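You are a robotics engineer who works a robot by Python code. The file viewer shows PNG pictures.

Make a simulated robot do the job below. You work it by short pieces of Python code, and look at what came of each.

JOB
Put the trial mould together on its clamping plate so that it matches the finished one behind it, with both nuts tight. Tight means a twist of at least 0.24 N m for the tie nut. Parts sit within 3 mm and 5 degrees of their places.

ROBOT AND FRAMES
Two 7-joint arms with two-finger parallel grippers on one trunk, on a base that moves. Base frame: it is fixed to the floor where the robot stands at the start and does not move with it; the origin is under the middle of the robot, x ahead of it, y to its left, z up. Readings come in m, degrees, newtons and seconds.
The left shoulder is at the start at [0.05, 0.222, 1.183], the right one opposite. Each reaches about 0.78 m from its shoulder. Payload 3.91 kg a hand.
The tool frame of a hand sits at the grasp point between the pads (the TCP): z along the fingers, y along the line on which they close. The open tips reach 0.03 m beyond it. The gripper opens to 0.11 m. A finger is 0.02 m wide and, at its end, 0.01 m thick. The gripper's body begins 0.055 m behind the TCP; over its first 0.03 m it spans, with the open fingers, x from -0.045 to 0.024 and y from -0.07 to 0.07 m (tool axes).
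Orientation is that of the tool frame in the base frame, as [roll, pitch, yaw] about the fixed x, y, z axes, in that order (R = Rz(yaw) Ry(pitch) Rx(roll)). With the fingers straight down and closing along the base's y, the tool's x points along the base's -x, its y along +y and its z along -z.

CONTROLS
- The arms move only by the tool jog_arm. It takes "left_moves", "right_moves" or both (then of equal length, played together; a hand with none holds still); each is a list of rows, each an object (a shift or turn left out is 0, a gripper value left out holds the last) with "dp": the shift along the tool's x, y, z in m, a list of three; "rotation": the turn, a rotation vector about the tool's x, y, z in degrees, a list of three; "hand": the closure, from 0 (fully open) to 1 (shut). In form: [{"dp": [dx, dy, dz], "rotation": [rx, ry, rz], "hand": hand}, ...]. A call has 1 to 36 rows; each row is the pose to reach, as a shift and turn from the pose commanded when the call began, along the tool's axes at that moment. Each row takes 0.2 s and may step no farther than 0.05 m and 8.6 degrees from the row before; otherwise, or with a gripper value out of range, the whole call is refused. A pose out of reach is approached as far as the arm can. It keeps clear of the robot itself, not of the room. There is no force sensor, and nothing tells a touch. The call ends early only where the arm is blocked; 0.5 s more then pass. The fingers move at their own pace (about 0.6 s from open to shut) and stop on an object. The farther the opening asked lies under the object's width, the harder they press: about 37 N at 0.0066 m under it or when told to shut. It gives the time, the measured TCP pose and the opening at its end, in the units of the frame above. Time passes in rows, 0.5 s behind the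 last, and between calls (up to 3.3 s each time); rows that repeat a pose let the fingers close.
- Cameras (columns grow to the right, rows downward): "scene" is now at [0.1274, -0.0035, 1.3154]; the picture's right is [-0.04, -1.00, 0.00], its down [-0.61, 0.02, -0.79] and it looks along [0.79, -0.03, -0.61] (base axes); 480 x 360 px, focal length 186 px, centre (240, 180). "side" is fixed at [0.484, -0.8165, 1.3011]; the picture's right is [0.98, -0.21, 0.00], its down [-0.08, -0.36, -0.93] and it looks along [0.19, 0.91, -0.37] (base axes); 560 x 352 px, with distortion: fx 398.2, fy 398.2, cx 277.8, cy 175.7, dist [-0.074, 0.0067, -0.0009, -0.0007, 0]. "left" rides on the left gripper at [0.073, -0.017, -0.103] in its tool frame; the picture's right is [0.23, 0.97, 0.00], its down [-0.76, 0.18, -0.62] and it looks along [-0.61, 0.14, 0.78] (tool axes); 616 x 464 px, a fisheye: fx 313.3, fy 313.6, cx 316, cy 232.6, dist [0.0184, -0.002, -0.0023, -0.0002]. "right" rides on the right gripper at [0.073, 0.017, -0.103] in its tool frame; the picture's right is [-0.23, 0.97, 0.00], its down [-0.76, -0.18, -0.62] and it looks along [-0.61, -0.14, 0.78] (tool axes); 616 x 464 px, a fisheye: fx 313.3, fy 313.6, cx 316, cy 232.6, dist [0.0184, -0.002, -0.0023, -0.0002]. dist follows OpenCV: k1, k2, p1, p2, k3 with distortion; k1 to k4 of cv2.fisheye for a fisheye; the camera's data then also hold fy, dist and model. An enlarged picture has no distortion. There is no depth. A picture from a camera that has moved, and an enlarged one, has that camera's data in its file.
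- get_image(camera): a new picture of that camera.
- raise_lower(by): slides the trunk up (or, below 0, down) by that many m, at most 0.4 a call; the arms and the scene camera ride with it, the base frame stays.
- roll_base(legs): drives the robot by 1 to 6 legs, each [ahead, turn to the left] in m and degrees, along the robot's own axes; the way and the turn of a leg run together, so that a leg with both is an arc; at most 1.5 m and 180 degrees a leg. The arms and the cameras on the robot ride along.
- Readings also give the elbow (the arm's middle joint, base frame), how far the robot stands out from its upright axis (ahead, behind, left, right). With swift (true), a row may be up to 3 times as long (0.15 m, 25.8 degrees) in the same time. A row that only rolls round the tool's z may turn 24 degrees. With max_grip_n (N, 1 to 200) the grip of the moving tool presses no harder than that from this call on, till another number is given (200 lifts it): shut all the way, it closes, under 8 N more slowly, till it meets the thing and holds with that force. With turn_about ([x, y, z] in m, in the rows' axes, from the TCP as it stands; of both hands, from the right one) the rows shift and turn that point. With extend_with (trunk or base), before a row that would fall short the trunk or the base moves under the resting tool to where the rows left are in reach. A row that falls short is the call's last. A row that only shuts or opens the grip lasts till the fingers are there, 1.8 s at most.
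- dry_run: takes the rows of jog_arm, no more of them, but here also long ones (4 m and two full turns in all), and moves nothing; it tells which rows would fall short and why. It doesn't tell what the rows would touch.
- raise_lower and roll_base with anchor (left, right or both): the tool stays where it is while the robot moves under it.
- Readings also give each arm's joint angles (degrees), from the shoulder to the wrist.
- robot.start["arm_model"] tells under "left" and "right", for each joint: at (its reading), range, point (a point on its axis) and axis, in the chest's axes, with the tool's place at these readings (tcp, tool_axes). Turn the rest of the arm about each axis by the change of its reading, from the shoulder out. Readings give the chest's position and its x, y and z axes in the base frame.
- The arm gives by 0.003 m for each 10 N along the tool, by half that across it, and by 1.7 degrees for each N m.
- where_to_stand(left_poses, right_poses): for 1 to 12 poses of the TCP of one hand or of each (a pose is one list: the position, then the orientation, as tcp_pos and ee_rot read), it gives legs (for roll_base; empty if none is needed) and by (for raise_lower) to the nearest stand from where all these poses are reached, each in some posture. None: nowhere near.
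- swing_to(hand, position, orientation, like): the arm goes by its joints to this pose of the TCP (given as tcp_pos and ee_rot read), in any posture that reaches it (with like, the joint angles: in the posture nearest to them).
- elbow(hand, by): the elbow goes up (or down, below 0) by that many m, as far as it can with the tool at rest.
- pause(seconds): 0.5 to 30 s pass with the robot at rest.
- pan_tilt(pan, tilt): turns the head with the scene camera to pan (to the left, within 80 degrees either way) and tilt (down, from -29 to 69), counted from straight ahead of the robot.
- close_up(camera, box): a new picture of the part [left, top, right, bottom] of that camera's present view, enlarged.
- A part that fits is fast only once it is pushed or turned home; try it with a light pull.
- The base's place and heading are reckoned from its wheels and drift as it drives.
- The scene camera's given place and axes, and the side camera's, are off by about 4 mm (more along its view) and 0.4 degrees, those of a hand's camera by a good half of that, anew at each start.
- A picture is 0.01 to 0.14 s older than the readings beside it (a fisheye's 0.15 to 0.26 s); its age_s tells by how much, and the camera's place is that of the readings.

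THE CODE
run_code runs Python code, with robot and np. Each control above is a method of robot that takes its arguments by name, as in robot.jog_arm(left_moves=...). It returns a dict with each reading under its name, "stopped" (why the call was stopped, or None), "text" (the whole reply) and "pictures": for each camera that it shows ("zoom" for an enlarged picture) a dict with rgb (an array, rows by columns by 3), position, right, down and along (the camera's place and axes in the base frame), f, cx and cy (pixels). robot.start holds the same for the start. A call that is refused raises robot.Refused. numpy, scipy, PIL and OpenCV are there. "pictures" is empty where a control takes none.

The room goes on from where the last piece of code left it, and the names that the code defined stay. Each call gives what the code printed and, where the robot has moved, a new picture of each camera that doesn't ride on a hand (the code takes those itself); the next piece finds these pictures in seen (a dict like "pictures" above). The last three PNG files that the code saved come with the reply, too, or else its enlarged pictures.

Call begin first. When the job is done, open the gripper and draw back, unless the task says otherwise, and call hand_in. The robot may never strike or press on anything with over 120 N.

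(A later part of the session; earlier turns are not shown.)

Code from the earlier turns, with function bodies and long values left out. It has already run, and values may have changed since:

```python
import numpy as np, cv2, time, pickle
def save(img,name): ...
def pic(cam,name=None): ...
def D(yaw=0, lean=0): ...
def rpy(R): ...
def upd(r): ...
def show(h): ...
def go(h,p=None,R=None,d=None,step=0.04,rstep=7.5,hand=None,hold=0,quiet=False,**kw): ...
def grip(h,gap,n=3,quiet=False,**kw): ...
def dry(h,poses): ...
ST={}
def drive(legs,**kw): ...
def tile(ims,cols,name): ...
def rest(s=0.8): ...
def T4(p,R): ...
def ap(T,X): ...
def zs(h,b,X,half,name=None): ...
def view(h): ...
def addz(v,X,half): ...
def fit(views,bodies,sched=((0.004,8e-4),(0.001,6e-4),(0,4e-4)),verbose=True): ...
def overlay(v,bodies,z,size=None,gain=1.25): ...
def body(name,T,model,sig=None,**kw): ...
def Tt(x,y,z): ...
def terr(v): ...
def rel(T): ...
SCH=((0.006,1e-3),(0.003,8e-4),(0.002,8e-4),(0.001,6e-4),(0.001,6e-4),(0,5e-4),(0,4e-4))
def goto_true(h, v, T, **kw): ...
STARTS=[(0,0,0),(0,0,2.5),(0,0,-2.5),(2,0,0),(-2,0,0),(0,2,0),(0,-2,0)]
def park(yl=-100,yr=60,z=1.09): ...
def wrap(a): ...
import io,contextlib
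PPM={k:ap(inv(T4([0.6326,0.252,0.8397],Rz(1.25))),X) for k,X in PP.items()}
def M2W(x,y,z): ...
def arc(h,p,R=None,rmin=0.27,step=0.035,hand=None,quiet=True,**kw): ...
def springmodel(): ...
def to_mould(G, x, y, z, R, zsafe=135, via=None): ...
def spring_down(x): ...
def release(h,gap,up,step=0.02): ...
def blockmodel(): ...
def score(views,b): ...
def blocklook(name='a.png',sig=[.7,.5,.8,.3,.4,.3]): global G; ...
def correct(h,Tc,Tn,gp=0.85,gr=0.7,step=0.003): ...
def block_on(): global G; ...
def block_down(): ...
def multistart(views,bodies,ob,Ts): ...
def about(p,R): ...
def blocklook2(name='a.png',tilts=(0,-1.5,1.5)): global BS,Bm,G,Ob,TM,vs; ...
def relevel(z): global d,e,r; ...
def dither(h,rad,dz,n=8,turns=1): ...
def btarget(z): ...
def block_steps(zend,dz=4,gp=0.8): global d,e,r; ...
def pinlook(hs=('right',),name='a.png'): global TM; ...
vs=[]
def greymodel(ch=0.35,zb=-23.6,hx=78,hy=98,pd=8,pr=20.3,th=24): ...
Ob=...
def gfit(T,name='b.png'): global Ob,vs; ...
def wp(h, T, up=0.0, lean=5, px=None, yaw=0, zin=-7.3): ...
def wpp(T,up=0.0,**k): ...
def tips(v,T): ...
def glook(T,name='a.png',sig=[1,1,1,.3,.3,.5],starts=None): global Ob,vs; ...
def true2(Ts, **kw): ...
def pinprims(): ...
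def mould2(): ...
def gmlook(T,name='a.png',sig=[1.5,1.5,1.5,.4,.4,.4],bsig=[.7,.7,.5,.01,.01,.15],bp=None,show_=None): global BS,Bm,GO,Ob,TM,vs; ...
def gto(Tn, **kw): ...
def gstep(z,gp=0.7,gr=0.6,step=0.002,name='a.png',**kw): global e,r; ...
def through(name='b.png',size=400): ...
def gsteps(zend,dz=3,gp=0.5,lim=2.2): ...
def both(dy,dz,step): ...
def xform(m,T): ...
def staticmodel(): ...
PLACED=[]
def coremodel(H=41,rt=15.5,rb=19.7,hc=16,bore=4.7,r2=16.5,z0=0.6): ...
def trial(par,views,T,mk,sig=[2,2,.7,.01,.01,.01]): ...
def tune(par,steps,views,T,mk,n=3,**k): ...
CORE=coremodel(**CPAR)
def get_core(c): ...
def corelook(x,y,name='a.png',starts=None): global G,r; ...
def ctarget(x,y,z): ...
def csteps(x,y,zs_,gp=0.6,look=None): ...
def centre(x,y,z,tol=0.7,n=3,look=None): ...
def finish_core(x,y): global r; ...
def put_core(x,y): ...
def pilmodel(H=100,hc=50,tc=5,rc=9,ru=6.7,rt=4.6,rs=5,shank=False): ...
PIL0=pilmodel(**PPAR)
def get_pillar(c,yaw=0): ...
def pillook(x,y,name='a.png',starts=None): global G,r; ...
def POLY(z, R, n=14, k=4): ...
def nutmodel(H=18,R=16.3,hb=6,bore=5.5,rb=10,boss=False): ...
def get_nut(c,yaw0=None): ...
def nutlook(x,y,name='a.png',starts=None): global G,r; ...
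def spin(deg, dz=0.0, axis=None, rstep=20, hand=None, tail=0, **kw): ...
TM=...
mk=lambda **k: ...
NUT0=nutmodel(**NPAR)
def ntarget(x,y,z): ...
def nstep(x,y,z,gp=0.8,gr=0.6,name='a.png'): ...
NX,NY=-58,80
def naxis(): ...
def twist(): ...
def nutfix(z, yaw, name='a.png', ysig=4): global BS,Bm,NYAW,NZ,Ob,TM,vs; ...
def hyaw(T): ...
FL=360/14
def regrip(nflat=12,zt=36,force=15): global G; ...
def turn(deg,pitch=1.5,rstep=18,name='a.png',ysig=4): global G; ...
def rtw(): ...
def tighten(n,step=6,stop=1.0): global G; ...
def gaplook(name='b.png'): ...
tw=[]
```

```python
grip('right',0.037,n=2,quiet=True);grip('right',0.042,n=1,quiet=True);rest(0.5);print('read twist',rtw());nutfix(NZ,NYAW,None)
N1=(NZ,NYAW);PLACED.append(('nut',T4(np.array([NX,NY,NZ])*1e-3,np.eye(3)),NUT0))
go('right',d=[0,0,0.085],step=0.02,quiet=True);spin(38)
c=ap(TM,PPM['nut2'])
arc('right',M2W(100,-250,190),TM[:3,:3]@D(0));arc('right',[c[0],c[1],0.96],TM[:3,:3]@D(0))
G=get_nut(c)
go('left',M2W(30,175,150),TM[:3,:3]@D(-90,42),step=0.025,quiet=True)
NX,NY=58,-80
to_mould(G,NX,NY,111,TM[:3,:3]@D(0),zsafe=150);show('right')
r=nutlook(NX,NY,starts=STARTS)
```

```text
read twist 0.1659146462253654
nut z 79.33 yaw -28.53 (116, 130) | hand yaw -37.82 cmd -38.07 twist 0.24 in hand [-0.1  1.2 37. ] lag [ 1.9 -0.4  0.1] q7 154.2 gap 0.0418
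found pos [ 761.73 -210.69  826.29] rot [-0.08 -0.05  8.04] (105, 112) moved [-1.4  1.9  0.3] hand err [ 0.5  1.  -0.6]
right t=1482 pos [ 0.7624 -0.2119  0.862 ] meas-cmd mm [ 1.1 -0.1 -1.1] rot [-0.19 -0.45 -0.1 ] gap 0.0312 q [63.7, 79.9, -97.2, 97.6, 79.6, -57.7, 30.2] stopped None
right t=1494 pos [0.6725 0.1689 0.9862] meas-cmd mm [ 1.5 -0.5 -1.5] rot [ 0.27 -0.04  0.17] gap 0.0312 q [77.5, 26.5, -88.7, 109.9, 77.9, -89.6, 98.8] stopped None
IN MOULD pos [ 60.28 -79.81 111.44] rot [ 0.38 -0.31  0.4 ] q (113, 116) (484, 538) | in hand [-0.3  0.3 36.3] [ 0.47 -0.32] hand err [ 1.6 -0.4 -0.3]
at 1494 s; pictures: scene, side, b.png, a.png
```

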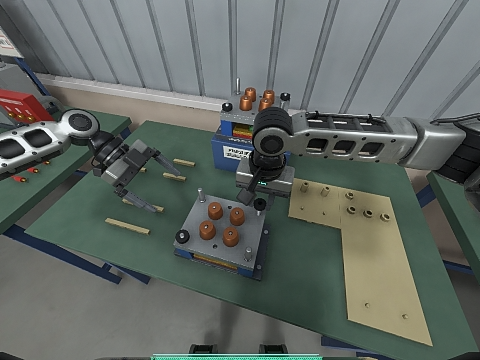

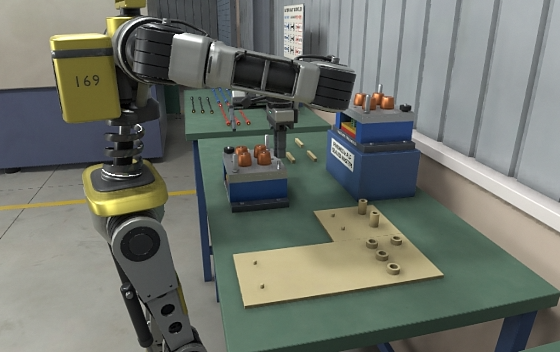

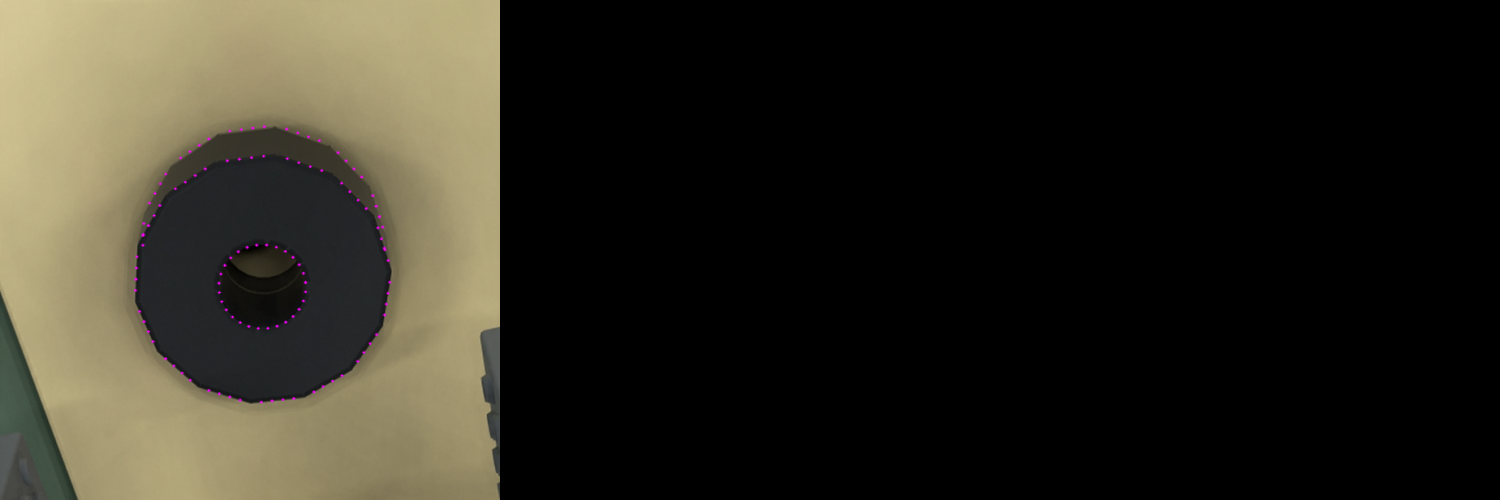

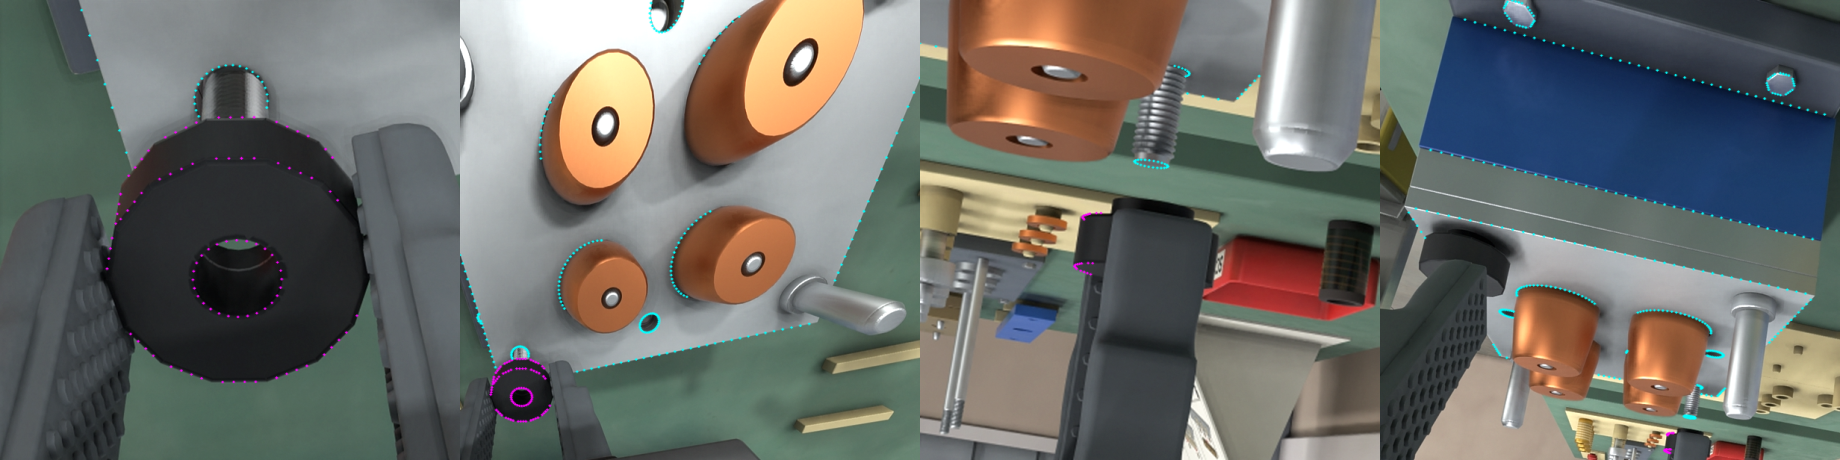

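```python
spin(255,axis=naxis());rest(0.6);r=nutlook(NX,NY,starts=STARTS);show('right')
r=nstep(NX,NY,107,gp=0.9)
for k in range(3):
    r=nstep(NX,NY,104.5)
    if np.hypot(r[0,3]*1e3-NX,r[1,3]*1e3-NY)<0.6: break
for z in(101.5,98,94,90,87,85,83.5,82):
    r=nstep(NX,NY,z,gp=0.5,gr=0.3)
    if terr(vs[0])[0][2]>1.0 and r[2,3]*1e3>z+1.0: print('stopped');break
```

```text
IN MOULD pos [ 60.62 -79.09 111.75] rot [   1.23    1.16 -104.09] q (158, 201) (591, 676) | in hand [-0.2  0.3 36.4] [-0.86 -1.1 ] hand err [ 1.6  0.5 -0.1]
right t=1499 pos [0.6733 0.1712 0.987 ] meas-cmd mm [ 2.2  1.2 -0.7] rot [ 0.21 -0.23 -0.13] gap 0.0312 q [88.4, 25.4, -100.3, 109.6, 84.8, -80.0, -154.6] stopped None
IN MOULD pos [ 58.5  -79.68 107.37] rot [   0.33    0.14 -104.72] q (154, 202) (557, 657) | in hand [-0.2  0.3 36.3] [-0.93 -0.9 ] hand err [2.  0.5 0.6]
IN MOULD pos [ 57.83 -80.15 104.55] rot [   0.28    0.2  -104.1 ] q (142, 197) (551, 641) | in hand [-0.2  0.3 36.3] [-0.92 -0.83] hand err [1.4 0.4 0.2]
IN MOULD pos [ 56.51 -80.31 101.68] rot [  -0.21    0.01 -103.93] q (150, 197) (539, 635) | in hand [-0.2  0.2 36.3] [-0.99 -0.79] hand err [0.8 0.5 0.3]
IN MOULD pos [ 57.4  -80.21  97.53] rot [  -0.25   -0.07 -104.84] q (152, 194) (528, 607) | in hand [-0.4  0.2 36.4] [-0.9 -0.7] hand err [1.  0.5 0.1]
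IN MOULD pos [ 58.36 -80.15  93.88] rot [  -0.21   -0.1  -104.55] q (147, 196) (522, 610) | in hand [-0.4  0.2 36.5] [-0.85 -0.74] hand err [ 2.   0.8 -0. ]
IN MOULD pos [ 58.54 -79.78  89.93] rot [   0.13    0.17 -104.65] q (153, 193) (453, 537) | in hand [-0.4  0.3 36.4] [-1.   -0.75] hand err [1.  0.2 0.2]
IN MOULD pos [ 58.2  -80.18  87.14] rot [   0.36    0.14 -104.72] q (159, 192) (522, 597) | in hand [-0.4  0.3 36.5] [-0.87 -0.88] hand err [1.3 0.2 0.1]
IN MOULD pos [ 57.92 -80.33  85.29] rot [   0.81    0.57 -104.77] q (160, 183) (566, 648) | in hand [-0.4  0.4 36.6] [-1.17 -1.58] hand err [1.2 0.4 0.9]
IN MOULD pos [ 57.94 -80.29  85.28] rot [   0.89    0.49 -104.61] q (154, 183) (548, 633) | in hand [-0.4  0.4 36.6] [-1.24 -1.69] hand err [1.  0.2 2.9]
stopped
at 1512 s; pictures: scene, side, a.png
```

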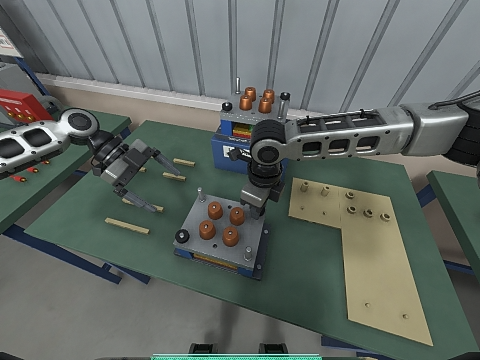

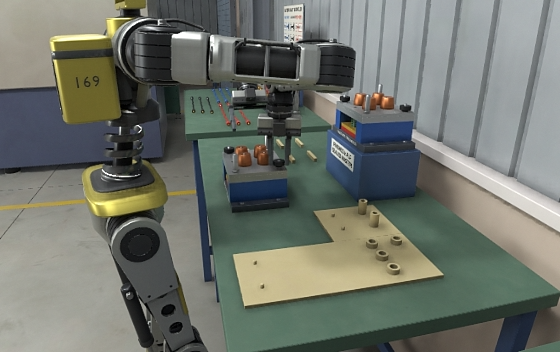

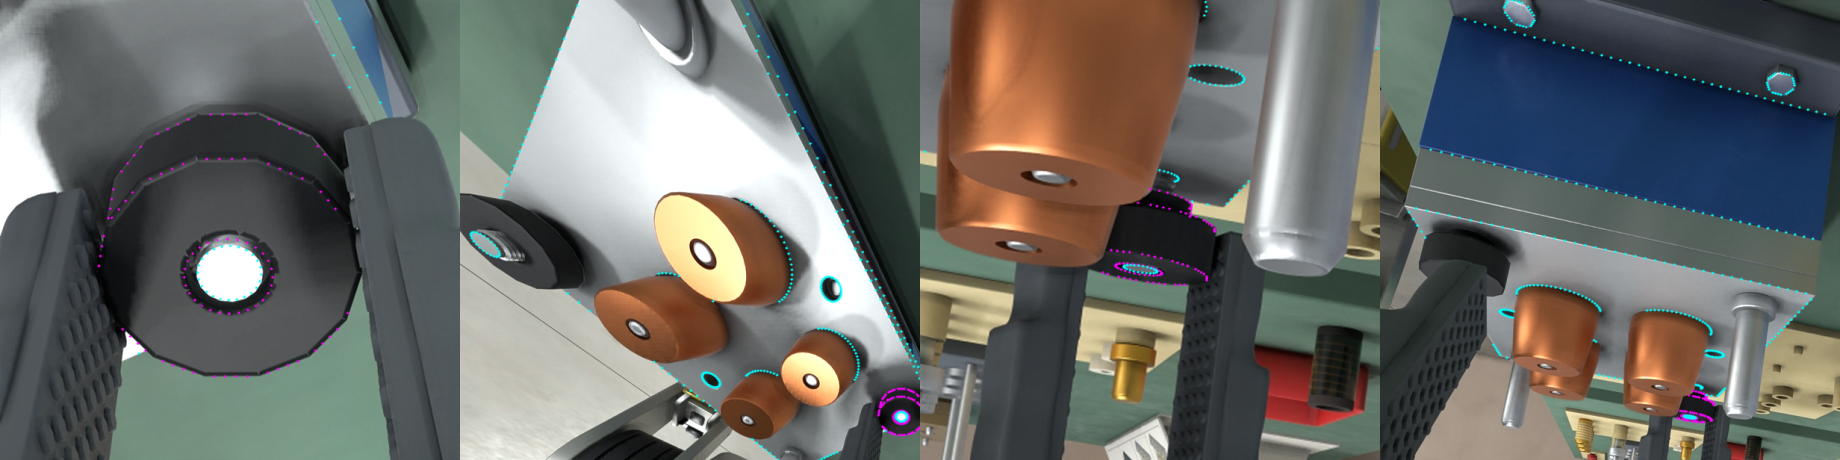

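```python
go('right',d=[0,0,0.0008],quiet=True);rest(0.5)
G=nutfix(85.3,rpy(Ob['T'][:3,:3])[2],None)
turn(12*FL,pitch=0.9,ysig=8)
G=nutfix(84.0,NYAW,None)
for k in range(3):
    regrip(force=20);turn(12*FL,pitch=1.55,ysig=8)
```

```text
nut z 85.34 yaw -104.25 (108, 126) | hand yaw -103.81 cmd -103.65 twist -0.15 in hand [-0.5  0.2 36.6] lag [1.2 0.5 2.1] q7 -155.3 gap 0.0312
nut z 84.04 yaw -49.87 (84, 95) | hand yaw -52.45 cmd -52.22 twist -0.22 in hand [-0.6  0.3 36.5] lag [1.  0.6 1.3] q7 148.8 gap 0.0313
nut z 84.03 yaw -50.42 (84, 96) | hand yaw -52.46 cmd -52.22 twist -0.23 in hand [-0.6  0.3 36.6] lag [0.9 0.6 1.3] q7 148.8 gap 0.0313
nut z 84.19 yaw -102.43 (129, 155) | hand yaw -103.79 cmd -103.65 twist -0.13 in hand [-1.2  0.6 35.6] lag [2.5 0.6 0.3] q7 -155.7 gap 0.0422
nut z 84.09 yaw -104.08 (101, 116) | hand yaw -102.38 cmd -102.29 twist -0.08 in hand [-0.2  0.2 35.7] lag [1.9 0.7 0.2] q7 -155.7 gap 0.0299
nut z 82.76 yaw -51.68 (71, 87) | hand yaw -51.03 cmd -50.87 twist -0.16 in hand [-0.2  0.1 35.8] lag [2.1 1.  0.1] q7 147.5 gap 0.0299
nut z 82.88 yaw -103.49 (130, 151) | hand yaw -102.39 cmd -102.29 twist -0.09 in hand [ 0.1  1.4 35.9] lag [1.1 0.8 0.4] q7 -155.6 gap 0.042
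nut z 82.77 yaw -103.70 (112, 124) | hand yaw -103.35 cmd -103.40 twist 0.05 in hand [ 0.4  0.1 37.2] lag [0.6 0.2 1.2] q7 -154.7 gap 0.0312
nut z 81.45 yaw -51.14 (78, 91) | hand yaw -52.08 cmd -51.97 twist -0.11 in hand [ 0.5  0.1 37.2] lag [0.5 0.5 1.7] q7 148.8 gap 0.0312
nut z 81.59 yaw -103.12 (125, 144) | hand yaw -103.39 cmd -103.40 twist 0.01 in hand [-0.  -1.2 36.9] lag [1.9 0.1 1.2] q7 -154.9 gap 0.0424
nut z 81.44 yaw -103.00 (100, 113) | hand yaw -103.03 cmd -103.13 twist 0.10 in hand [-0.6  0.1 35.9] lag [2.  0.4 0.9] q7 -154.9 gap 0.0302
nut z 80.15 yaw -49.93 (66, 75) | hand yaw -51.99 cmd -51.70 twist -0.28 in hand [-0.6  0.1 36.1] lag [1.7 0.9 1.3] q7 148.6 gap 0.0299
at 1561 s; pictures: scene, side, a.png
```

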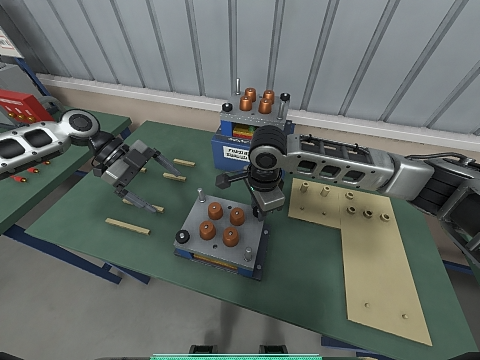

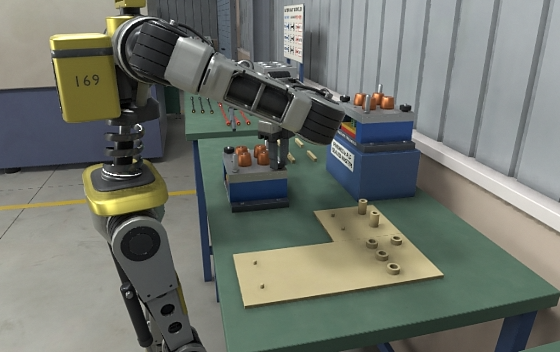

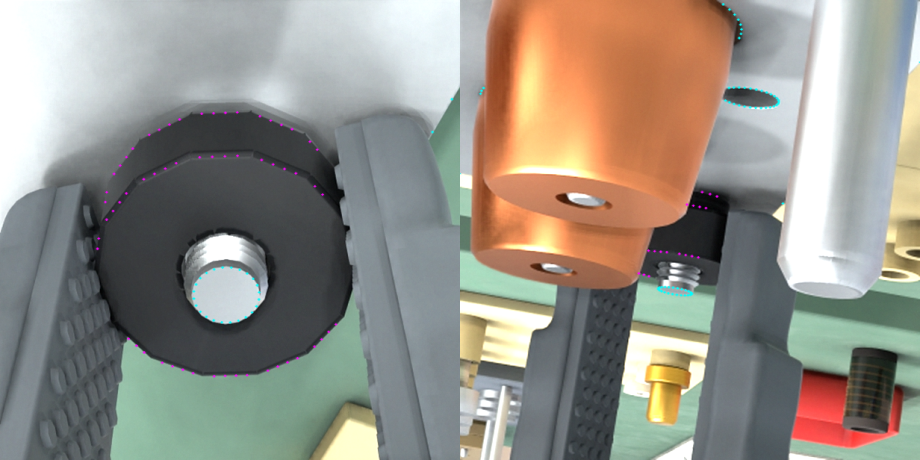

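```python
regrip(force=200)
turn(120,pitch=1.5,ysig=6)
log=[]
for k in range(26):
    y0=NYAW;spin(-7,axis=naxis(),rstep=7,dz=-3e-5);a=rtw();rest(0.5)
    with contextlib.redirect_stdout(io.StringIO()): G=nutfix(NZ,NYAW-7,'a.png',3)
    log.append((twist(),a));print('%d z %.2f adv %.1f twist %.2f read %.2f q7 %.0f gap %.4f'%(127+7*k,NZ,wrap(y0-NYAW),twist(),a,ST['right_joint angles'][6],ST['right_finger_gap']))
    if np.mean([l[0] for l in log[-3:]])>0.8 or twist()>1.1 or ST['right_joint angles'][6]>152: break
```

```text
nut z 80.24 yaw -101.89 (122, 144) | hand yaw -103.16 cmd -103.13 twist -0.03 in hand [-0.6  1.3 35.2] lag [1.2 0.9 0.5] q7 -154.3 gap 0.0421
nut z 80.13 yaw -101.19 (104, 114) | hand yaw -101.80 cmd -101.86 twist 0.06 in hand [ 0.6  0.1 36.5] lag [ 0.6 -0.1  0.9] q7 -156.0 gap 0.0307
nut z 79.82 yaw 137.33 (76, 79) | hand yaw 138.03 cmd 138.14 twist -0.12 in hand [ 1.   0.2 36.1] lag [0.8 0.6 0.5] q7 -36.8 gap 0.0307
127 z 79.77 adv 6.9 twist -0.07 read -0.04 q7 -30 gap 0.0307
134 z 79.75 adv 7.0 twist -0.10 read 0.06 q7 -23 gap 0.0307
141 z 79.78 adv 7.1 twist -0.02 read 0.06 q7 -16 gap 0.0307
148 z 79.72 adv 6.7 twist 0.01 read 0.06 q7 -9 gap 0.0307
155 z 79.68 adv 6.7 twist -0.06 read 0.06 q7 -2 gap 0.0307
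162 z 79.67 adv 7.7 twist 0.03 read 0.16 q7 4 gap 0.0307
169 z 79.62 adv 6.6 twist 0.04 read 0.06 q7 11 gap 0.0307
176 z 79.63 adv 6.8 twist -0.33 read -0.24 q7 18 gap 0.0307
183 z 79.59 adv 7.2 twist -0.27 read -0.24 q7 25 gap 0.0307
190 z 79.66 adv 7.4 twist -0.17 read -0.14 q7 32 gap 0.0307
197 z 79.67 adv 6.7 twist 0.11 read 0.16 q7 39 gap 0.0307
204 z 79.57 adv 7.0 twist -0.09 read -0.04 q7 46 gap 0.0307
211 z 79.58 adv 7.2 twist 0.19 read 0.36 q7 52 gap 0.0307
218 z 79.56 adv 5.9 twist 0.37 read 0.46 q7 59 gap 0.0307
225 z 79.65 adv 7.5 twist 0.30 read 0.36 q7 66 gap 0.0307
232 z 79.64 adv 6.8 twist 0.53 read 0.76 q7 72 gap 0.0307
239 z 79.59 adv 7.2 twist 0.43 read 0.56 q7 79 gap 0.0307
246 z 79.55 adv 7.0 twist 0.45 read 0.76 q7 86 gap 0.0307
253 z 79.25 adv 6.6 twist 0.20 read 0.56 q7 93 gap 0.0307
260 z 79.26 adv 2.6 twist 0.21 read 0.36 q7 100 gap 0.0308
267 z 79.30 adv 0.5 twist 0.31 read 0.46 q7 106 gap 0.0309
274 z 79.24 adv 0.0 twist -0.29 read -0.14 q7 114 gap 0.0302
281 z 79.44 adv 1.5 twist 0.47 read 1.06 q7 120 gap 0.0297
288 z 78.99 adv 6.1 twist 0.58 read 0.66 q7 127 gap 0.0297
295 z 79.05 adv 6.6 twist 0.52 read 0.76 q7 133 gap 0.0297
302 z 79.33 adv 6.5 twist 0.33 read 0.56 q7 140 gap 0.0297
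at 1599 s; pictures: scene, side, a.png
```

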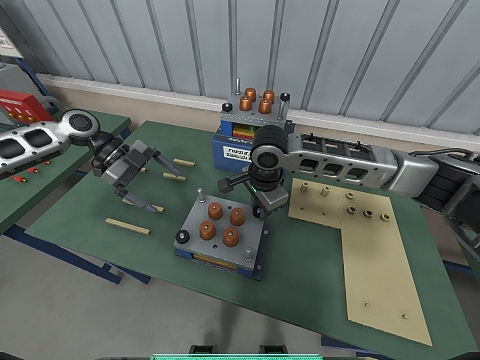

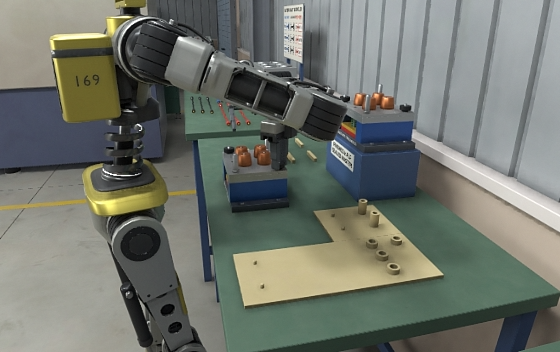

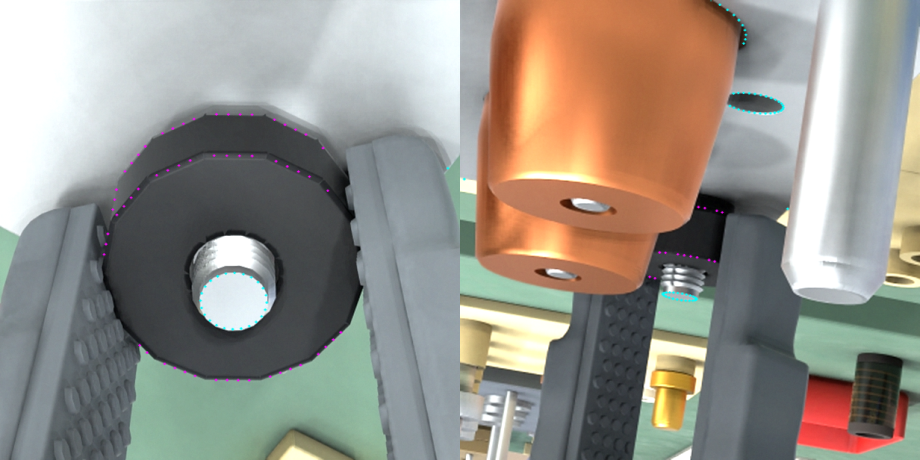

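```python
regrip(nflat=4,force=200)
grip('right',0,n=4,max_grip_n=200);rest(0.5);G=nutfix(NZ,NYAW,None)
def tight2(n,step=3,stop=0.8):
    global G
    log=[];tot=0
    for k in range(n):
        y0=NYAW;spin(-step,axis=naxis(),rstep=step);a=rtw();rest(0.5)
        with contextlib.redirect_stdout(io.StringIO()): G=nutfix(NZ,NYAW-step*0.7,'a.png',3)
        adv=wrap(y0-NYAW);tot+=adv;log.append((twist(),a,adv));print('%d z %.2f adv %.1f tot %.1f twist %.2f read %.2f q7 %.0f gap %.4f'%(step*(k+1),NZ,adv,tot,twist(),a,ST['right_joint angles'][6],ST['right_finger_gap']))
        if len(log)>2 and (np.mean([l[0] for l in log[-3:]])>stop or sum(l[2] for l in log[-3:])<step) or twist()>1.2 or ST['right_joint angles'][6]>152: break
tight2(12)
```

```text
nut z 79.49 yaw 83.51 (123, 130) | hand yaw 58.92 cmd 59.00 twist -0.08 in hand [ 0.   2.9 36.6] lag [2.4 0.6 1.5] q7 40.9 gap 0.0419
nut z 79.56 yaw 57.73 (102, 106) | hand yaw 57.80 cmd 57.88 twist -0.08 in hand [-0.   0.3 35.8] lag [2.  0.1 1.2] q7 42.2 gap 0.0305
right t=1607 pos [0.6702 0.169  0.9555] meas-cmd mm [ 2.4 -0.1  1.9] rot [-0.2  -0.24  0.02] gap 0.0305 q [74.1, 25.8, -91.3, 108.3, 73.5, -87.1, 42.2] stopped None
nut z 79.54 yaw 57.78 (101, 107) | hand yaw 57.82 cmd 57.88 twist -0.07 in hand [-0.   0.3 35.7] lag [ 2.  -0.   1.2] q7 42.2 gap 0.0305
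3 z 79.53 adv 0.5 tot 0.5 twist 0.43 read 0.52 q7 45 gap 0.0305
6 z 79.54 adv 0.5 tot 1.0 twist 0.71 read 0.92 q7 48 gap 0.0308
9 z 79.53 adv 0.2 tot 1.1 twist 0.65 read 0.82 q7 51 gap 0.0307
at 1611 s; pictures: scene, side, a.png
```

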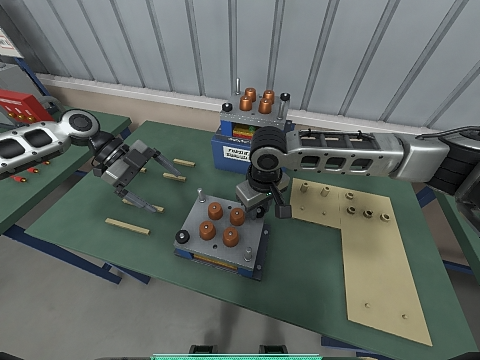

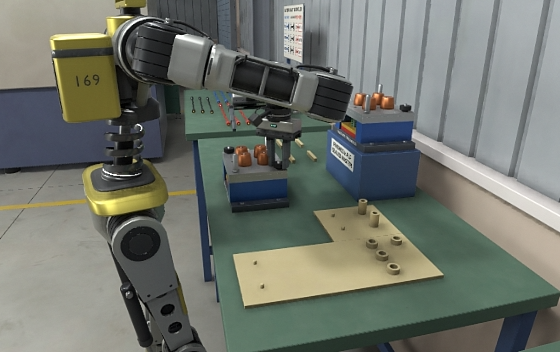

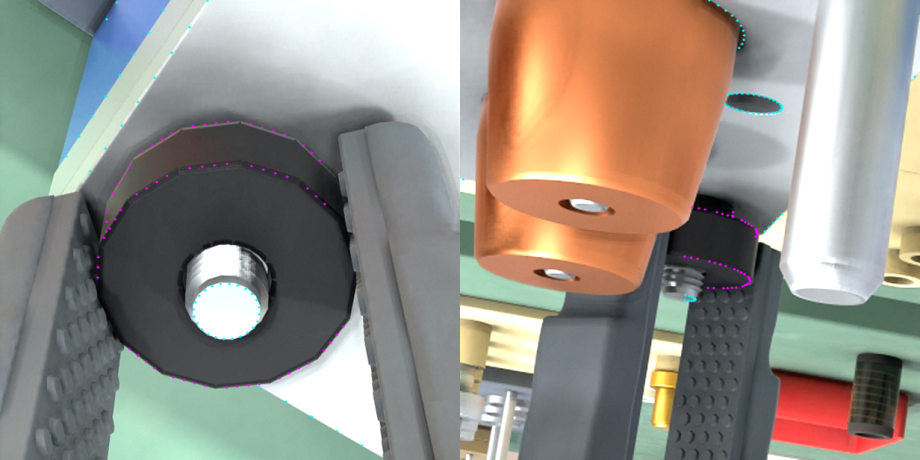

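```python
grip('right',0.037,n=2,quiet=True);grip('right',0.042,n=1,quiet=True);rest(0.5);print('read twist',rtw());nutfix(NZ,NYAW,None)
N2=(NZ,NYAW)
go('right',d=[0,0,0.085],step=0.02,quiet=True)
PLACED=[p for p in PLACED if p[0]!='nut']+[('nut',T4(np.array([NX,NY,NZ])*1e-3,np.eye(3)),NUT0)]
go('left',M2W(-30,215,135),TM[:3,:3]@D(-90,48),step=0.025,quiet=True)
NX,NY=-58,80;NZ=N1[0];NYAW=N1[1]+4*FL
arc('right',M2W(NX,NY,200),D(NYAW));go('right',M2W(NX,NY,145),step=0.02,quiet=True);rest(0.6)
nutfix(NZ,NYAW,'a.png')
y=NYAW;goto_true('right',vs[0],T4(M2W(NX,NY,NZ+58),D(y)),step=0.004,quiet=True);go('right',d=[0,0,-0.022],step=0.006,quiet=True);rest(0.5)
nutfix(NZ,NYAW,'a.png');goto_true('right',vs[0],T4(M2W(NX,NY,NZ+36),D(NYAW)),step=0.002,quiet=True)
grip('right',0,n=3,quiet=True,max_grip_n=200);rest(0.5);G=nutfix(NZ,NYAW,None)
tight2(6)
```

```text
read twist 0.016906640652205675
nut z 79.49 yaw 56.44 (119, 128) | hand yaw 48.93 cmd 48.88 twist 0.04 in hand [-0.8  0.4 35.5] lag [ 2.2 -0.7  0.7] q7 51.0 gap 0.0421
nut z 79.44 yaw 74.06 (145, 168) | hand yaw 74.08 cmd 74.33 twist -0.25 in hand [-0.4  0.2 66. ] lag [ 0.3 -0.4  1.2] q7 43.1 gap 0.0421
nut z 79.46 yaw 74.71 (140, 155) | hand yaw 74.10 cmd 74.31 twist -0.21 in hand [ 1.3  1.4 36.4] lag [2.1 0.3 1.5] q7 41.9 gap 0.0421
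nut z 79.47 yaw 74.89 (94, 106) | hand yaw 74.92 cmd 74.92 twist -0.01 in hand [ 0.5  0.3 36. ] lag [2.4 0.8 1.5] q7 41.5 gap 0.0298
3 z 79.45 adv 1.8 tot 1.8 twist 0.42 read 0.68 q7 44 gap 0.0298
6 z 79.49 adv 2.3 tot 4.1 twist 0.90 read 1.08 q7 47 gap 0.0297
9 z 79.50 adv 0.2 tot 4.3 twist 0.98 read 1.18 q7 49 gap 0.0300
12 z 79.46 adv 2.3 tot 6.6 twist 0.64 read 0.98 q7 53 gap 0.0300
at 1631 s; pictures: scene, side, a.png
```

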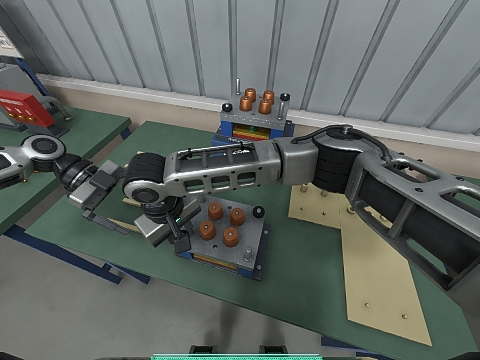

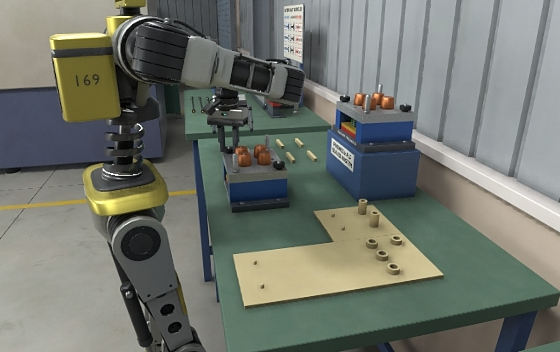

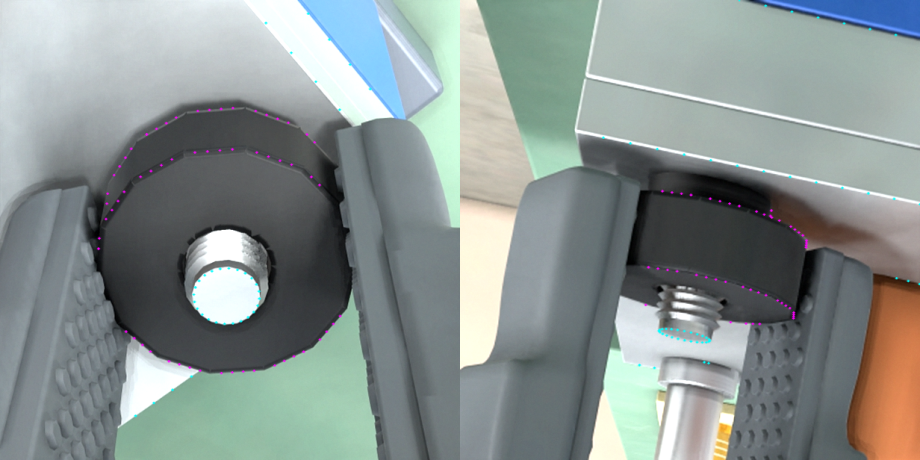

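```python
grip('right',0.037,n=2,quiet=True);grip('right',0.042,n=1,quiet=True);rest(0.5);print('read twist',rtw());nutfix(NZ,NYAW,None)
PLACED.append(('nut',T4(np.array([NX,NY,NZ])*1e-3,np.eye(3)),NUT0))
go('right',d=[0,0,0.09],step=0.02,quiet=True)
arc('right',M2W(15,0,235),TM[:3,:3]@D(0),hand=0);rest(0.6)
# final measurement of all the top parts
parts=[body('core',TM@Tt(a*28,b_*30,72),CORE,[1,1,1,.5,.5,.01]) for a in(1,-1) for b_ in(1,-1)]+[body('pillar',TM@Tt(s*58.3,s*80,28.3),PIL0,[1,1,1,.5,.5,.01]) for s in(1,-1)]
nuts=[dict(name='nut',T=TM@T,prims=[],solids=m[1],sig=None) for n,T,m in PLACED if n=='nut']
Bm=body('base',TM,staticmodel(),[.7,.7,.5,.01,.01,.15]);vs=[]
for h in('right','left'):
    v=view(h)
    for p in parts: addz(v,ap(p['T'],[0,0,0.025 if p['name']=='core' else 0.075]),0.035)
    addz(v,M2W(0,0,70),0.12);vs.append(v)
with contextlib.redirect_stdout(io.StringIO()): fit(vs,[Bm]+parts+nuts,SCH[2:])
TM=Bm['T']
for p in parts: print(p['name'],rel(p['T']),p['q'])
tile([overlay(v,[Bm]+parts+nuts,v['zs'][-1]) for v in vs],2,'a.png')
Rf=TM[:3,:3]@D(0,50);pf=M2W(-75,-10,175)
print(dry('right',[(M2W(-20,-10,215),TM[:3,:3]@D(0,25)),(pf,Rf)]))
print(dry('left',[(M2W(-100,150,200),TM[:3,:3]@D(-45,45)),(M2W(-110,60,150),TM[:3,:3]@D(-25,50))]))
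```

```text
read twist -0.12242333827469952
nut z 79.49 yaw 68.05 (134, 149) | hand yaw 62.92 cmd 62.92 twist -0.00 in hand [-0.   0.4 35.9] lag [2.1 0.4 1.5] q7 53.2 gap 0.0416
core pos [27.93 29.53 71.78] rot [ 0.17 -0.13  0.04] (250, 272)
core pos [ 27.89 -30.3   71.71] rot [ 0.   -0.13  0.04] (232, 252)
core pos [-27.52  28.89  71.83] rot [0.16 0.03 0.04] (261, 268)
core pos [-27.34 -30.54  71.71] rot [ 0.09 -0.05  0.04] (253, 262)
pillar pos [58.88 80.32 28.35] rot [ 0.3  -0.28  0.04] (182, 193)
pillar pos [-58.43 -80.89  27.92] rot [-0.22 -0.    0.04] (154, 202)
every row is in reach
left hand would fall short: row 1, 2 (row 1: joint 4 at its end (1 is at the shoulder); short by 0.005 m and 2.0 degrees; the last pose is in reach with the trunk moved by -0.35 m; with extend_with the robot looks for a place from which the rows are in reach)
at 1638 s; pictures: scene, side, a.png
```

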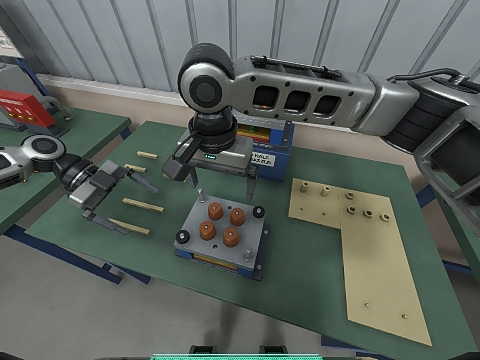

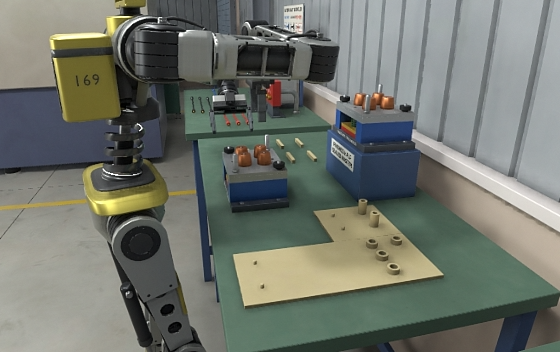

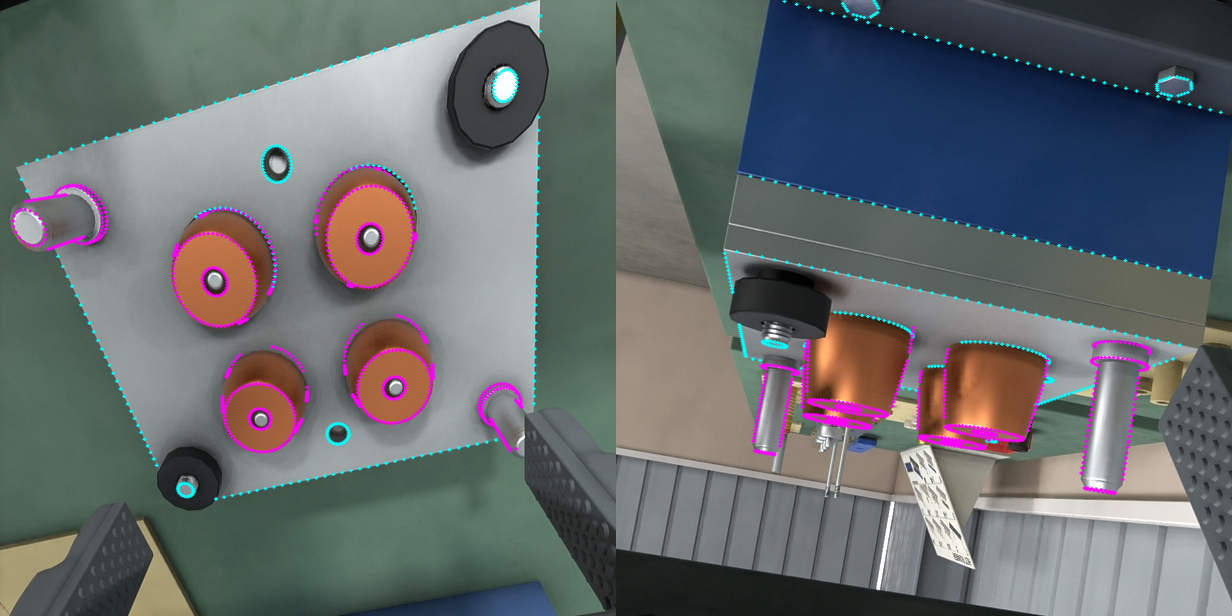

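```python
go('left',M2W(-20,250,240),TM[:3,:3]@D(-90,20),hand=0,quiet=True)
park();drive([[-0.22,0]]);r_=upd(robot.pan_tilt(pan=-2,tilt=35));rest(0.8)
s=pic('scene');a=zs('scene',s,M2W(0,0,60),0.13);b_=zs('scene',s,M2W(350,-15,180),0.13)
s2=pic('side');c_=zs('side',s2,M2W(0,0,60),0.10);d_=zs('side',s2,M2W(350,-15,190),0.10)
tile([cv2.resize(q['rgb'],None,fx=1.5,fy=1.5,interpolation=cv2.INTER_CUBIC) for q in(a,b_)],2,'a.png');tile([cv2.resize(q['rgb'],None,fx=1.4,fy=1.4,interpolation=cv2.INTER_CUBIC) for q in(c_,d_)],2,'b.png')
print(ST['left_finger_gap'],ST['right_finger_gap'])
```

```text
{'robot x, y, heading': [0.086, 0.0469, 17.1], 'chest position': [0.0836, 0.0453, 1.2404], 'trunk travel left (down, up)': [-0.484, -0.002], 'stands out': [0.429, 0.293, 0.531, 0.532], 'head pan, tilt': [0.1, 50.1], 'left_elbow': [0.1626, 0.5541, 1.2215], 'right_elbow': [0.4338, -0.3383, 1.2253]}
0.1096 0.1103
at 1648 s; pictures: scene, side, a.png, b.png
```

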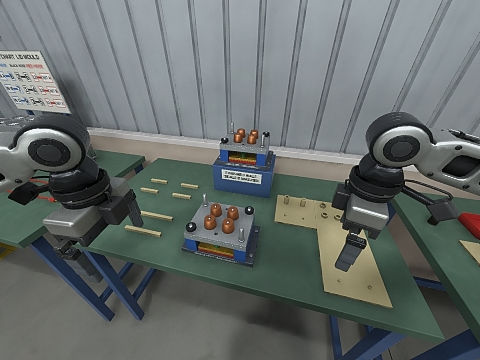

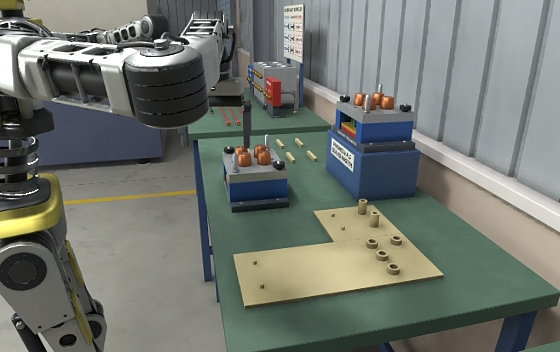

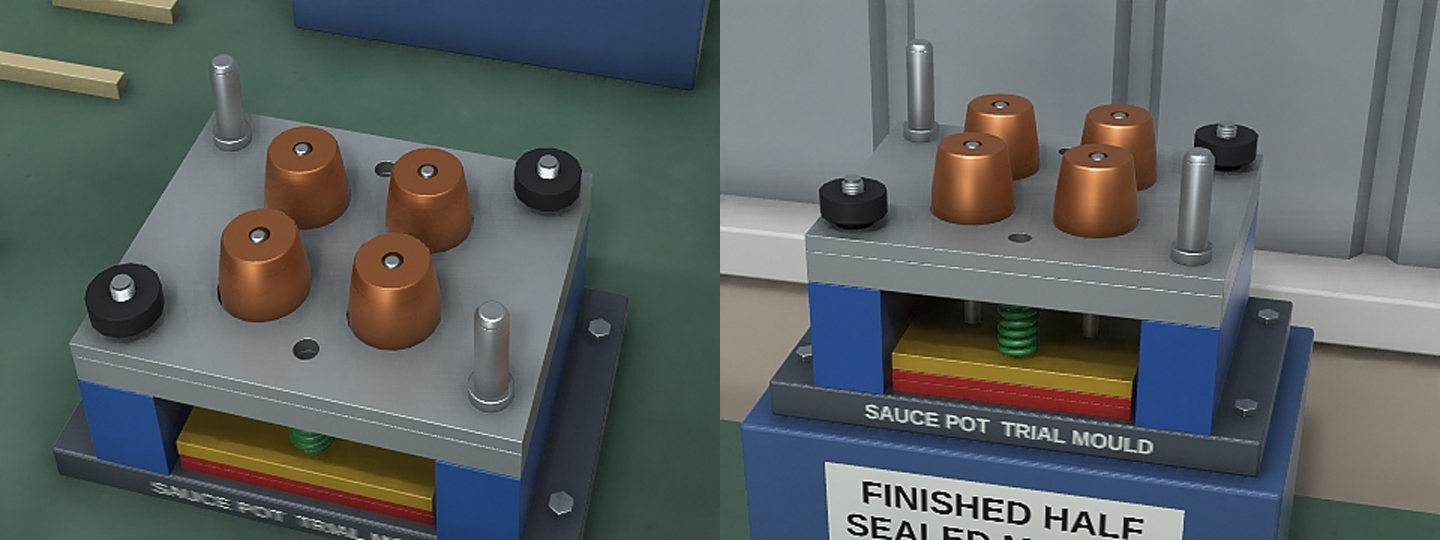

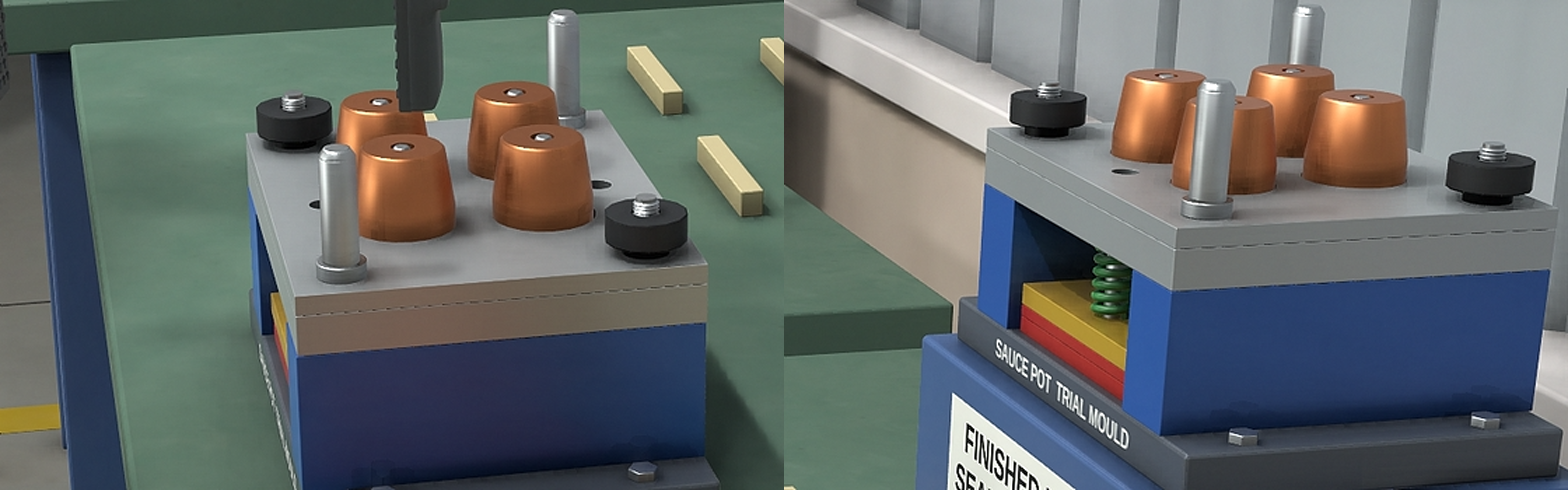

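Request:
hand_in()

```text
Handed in.
```

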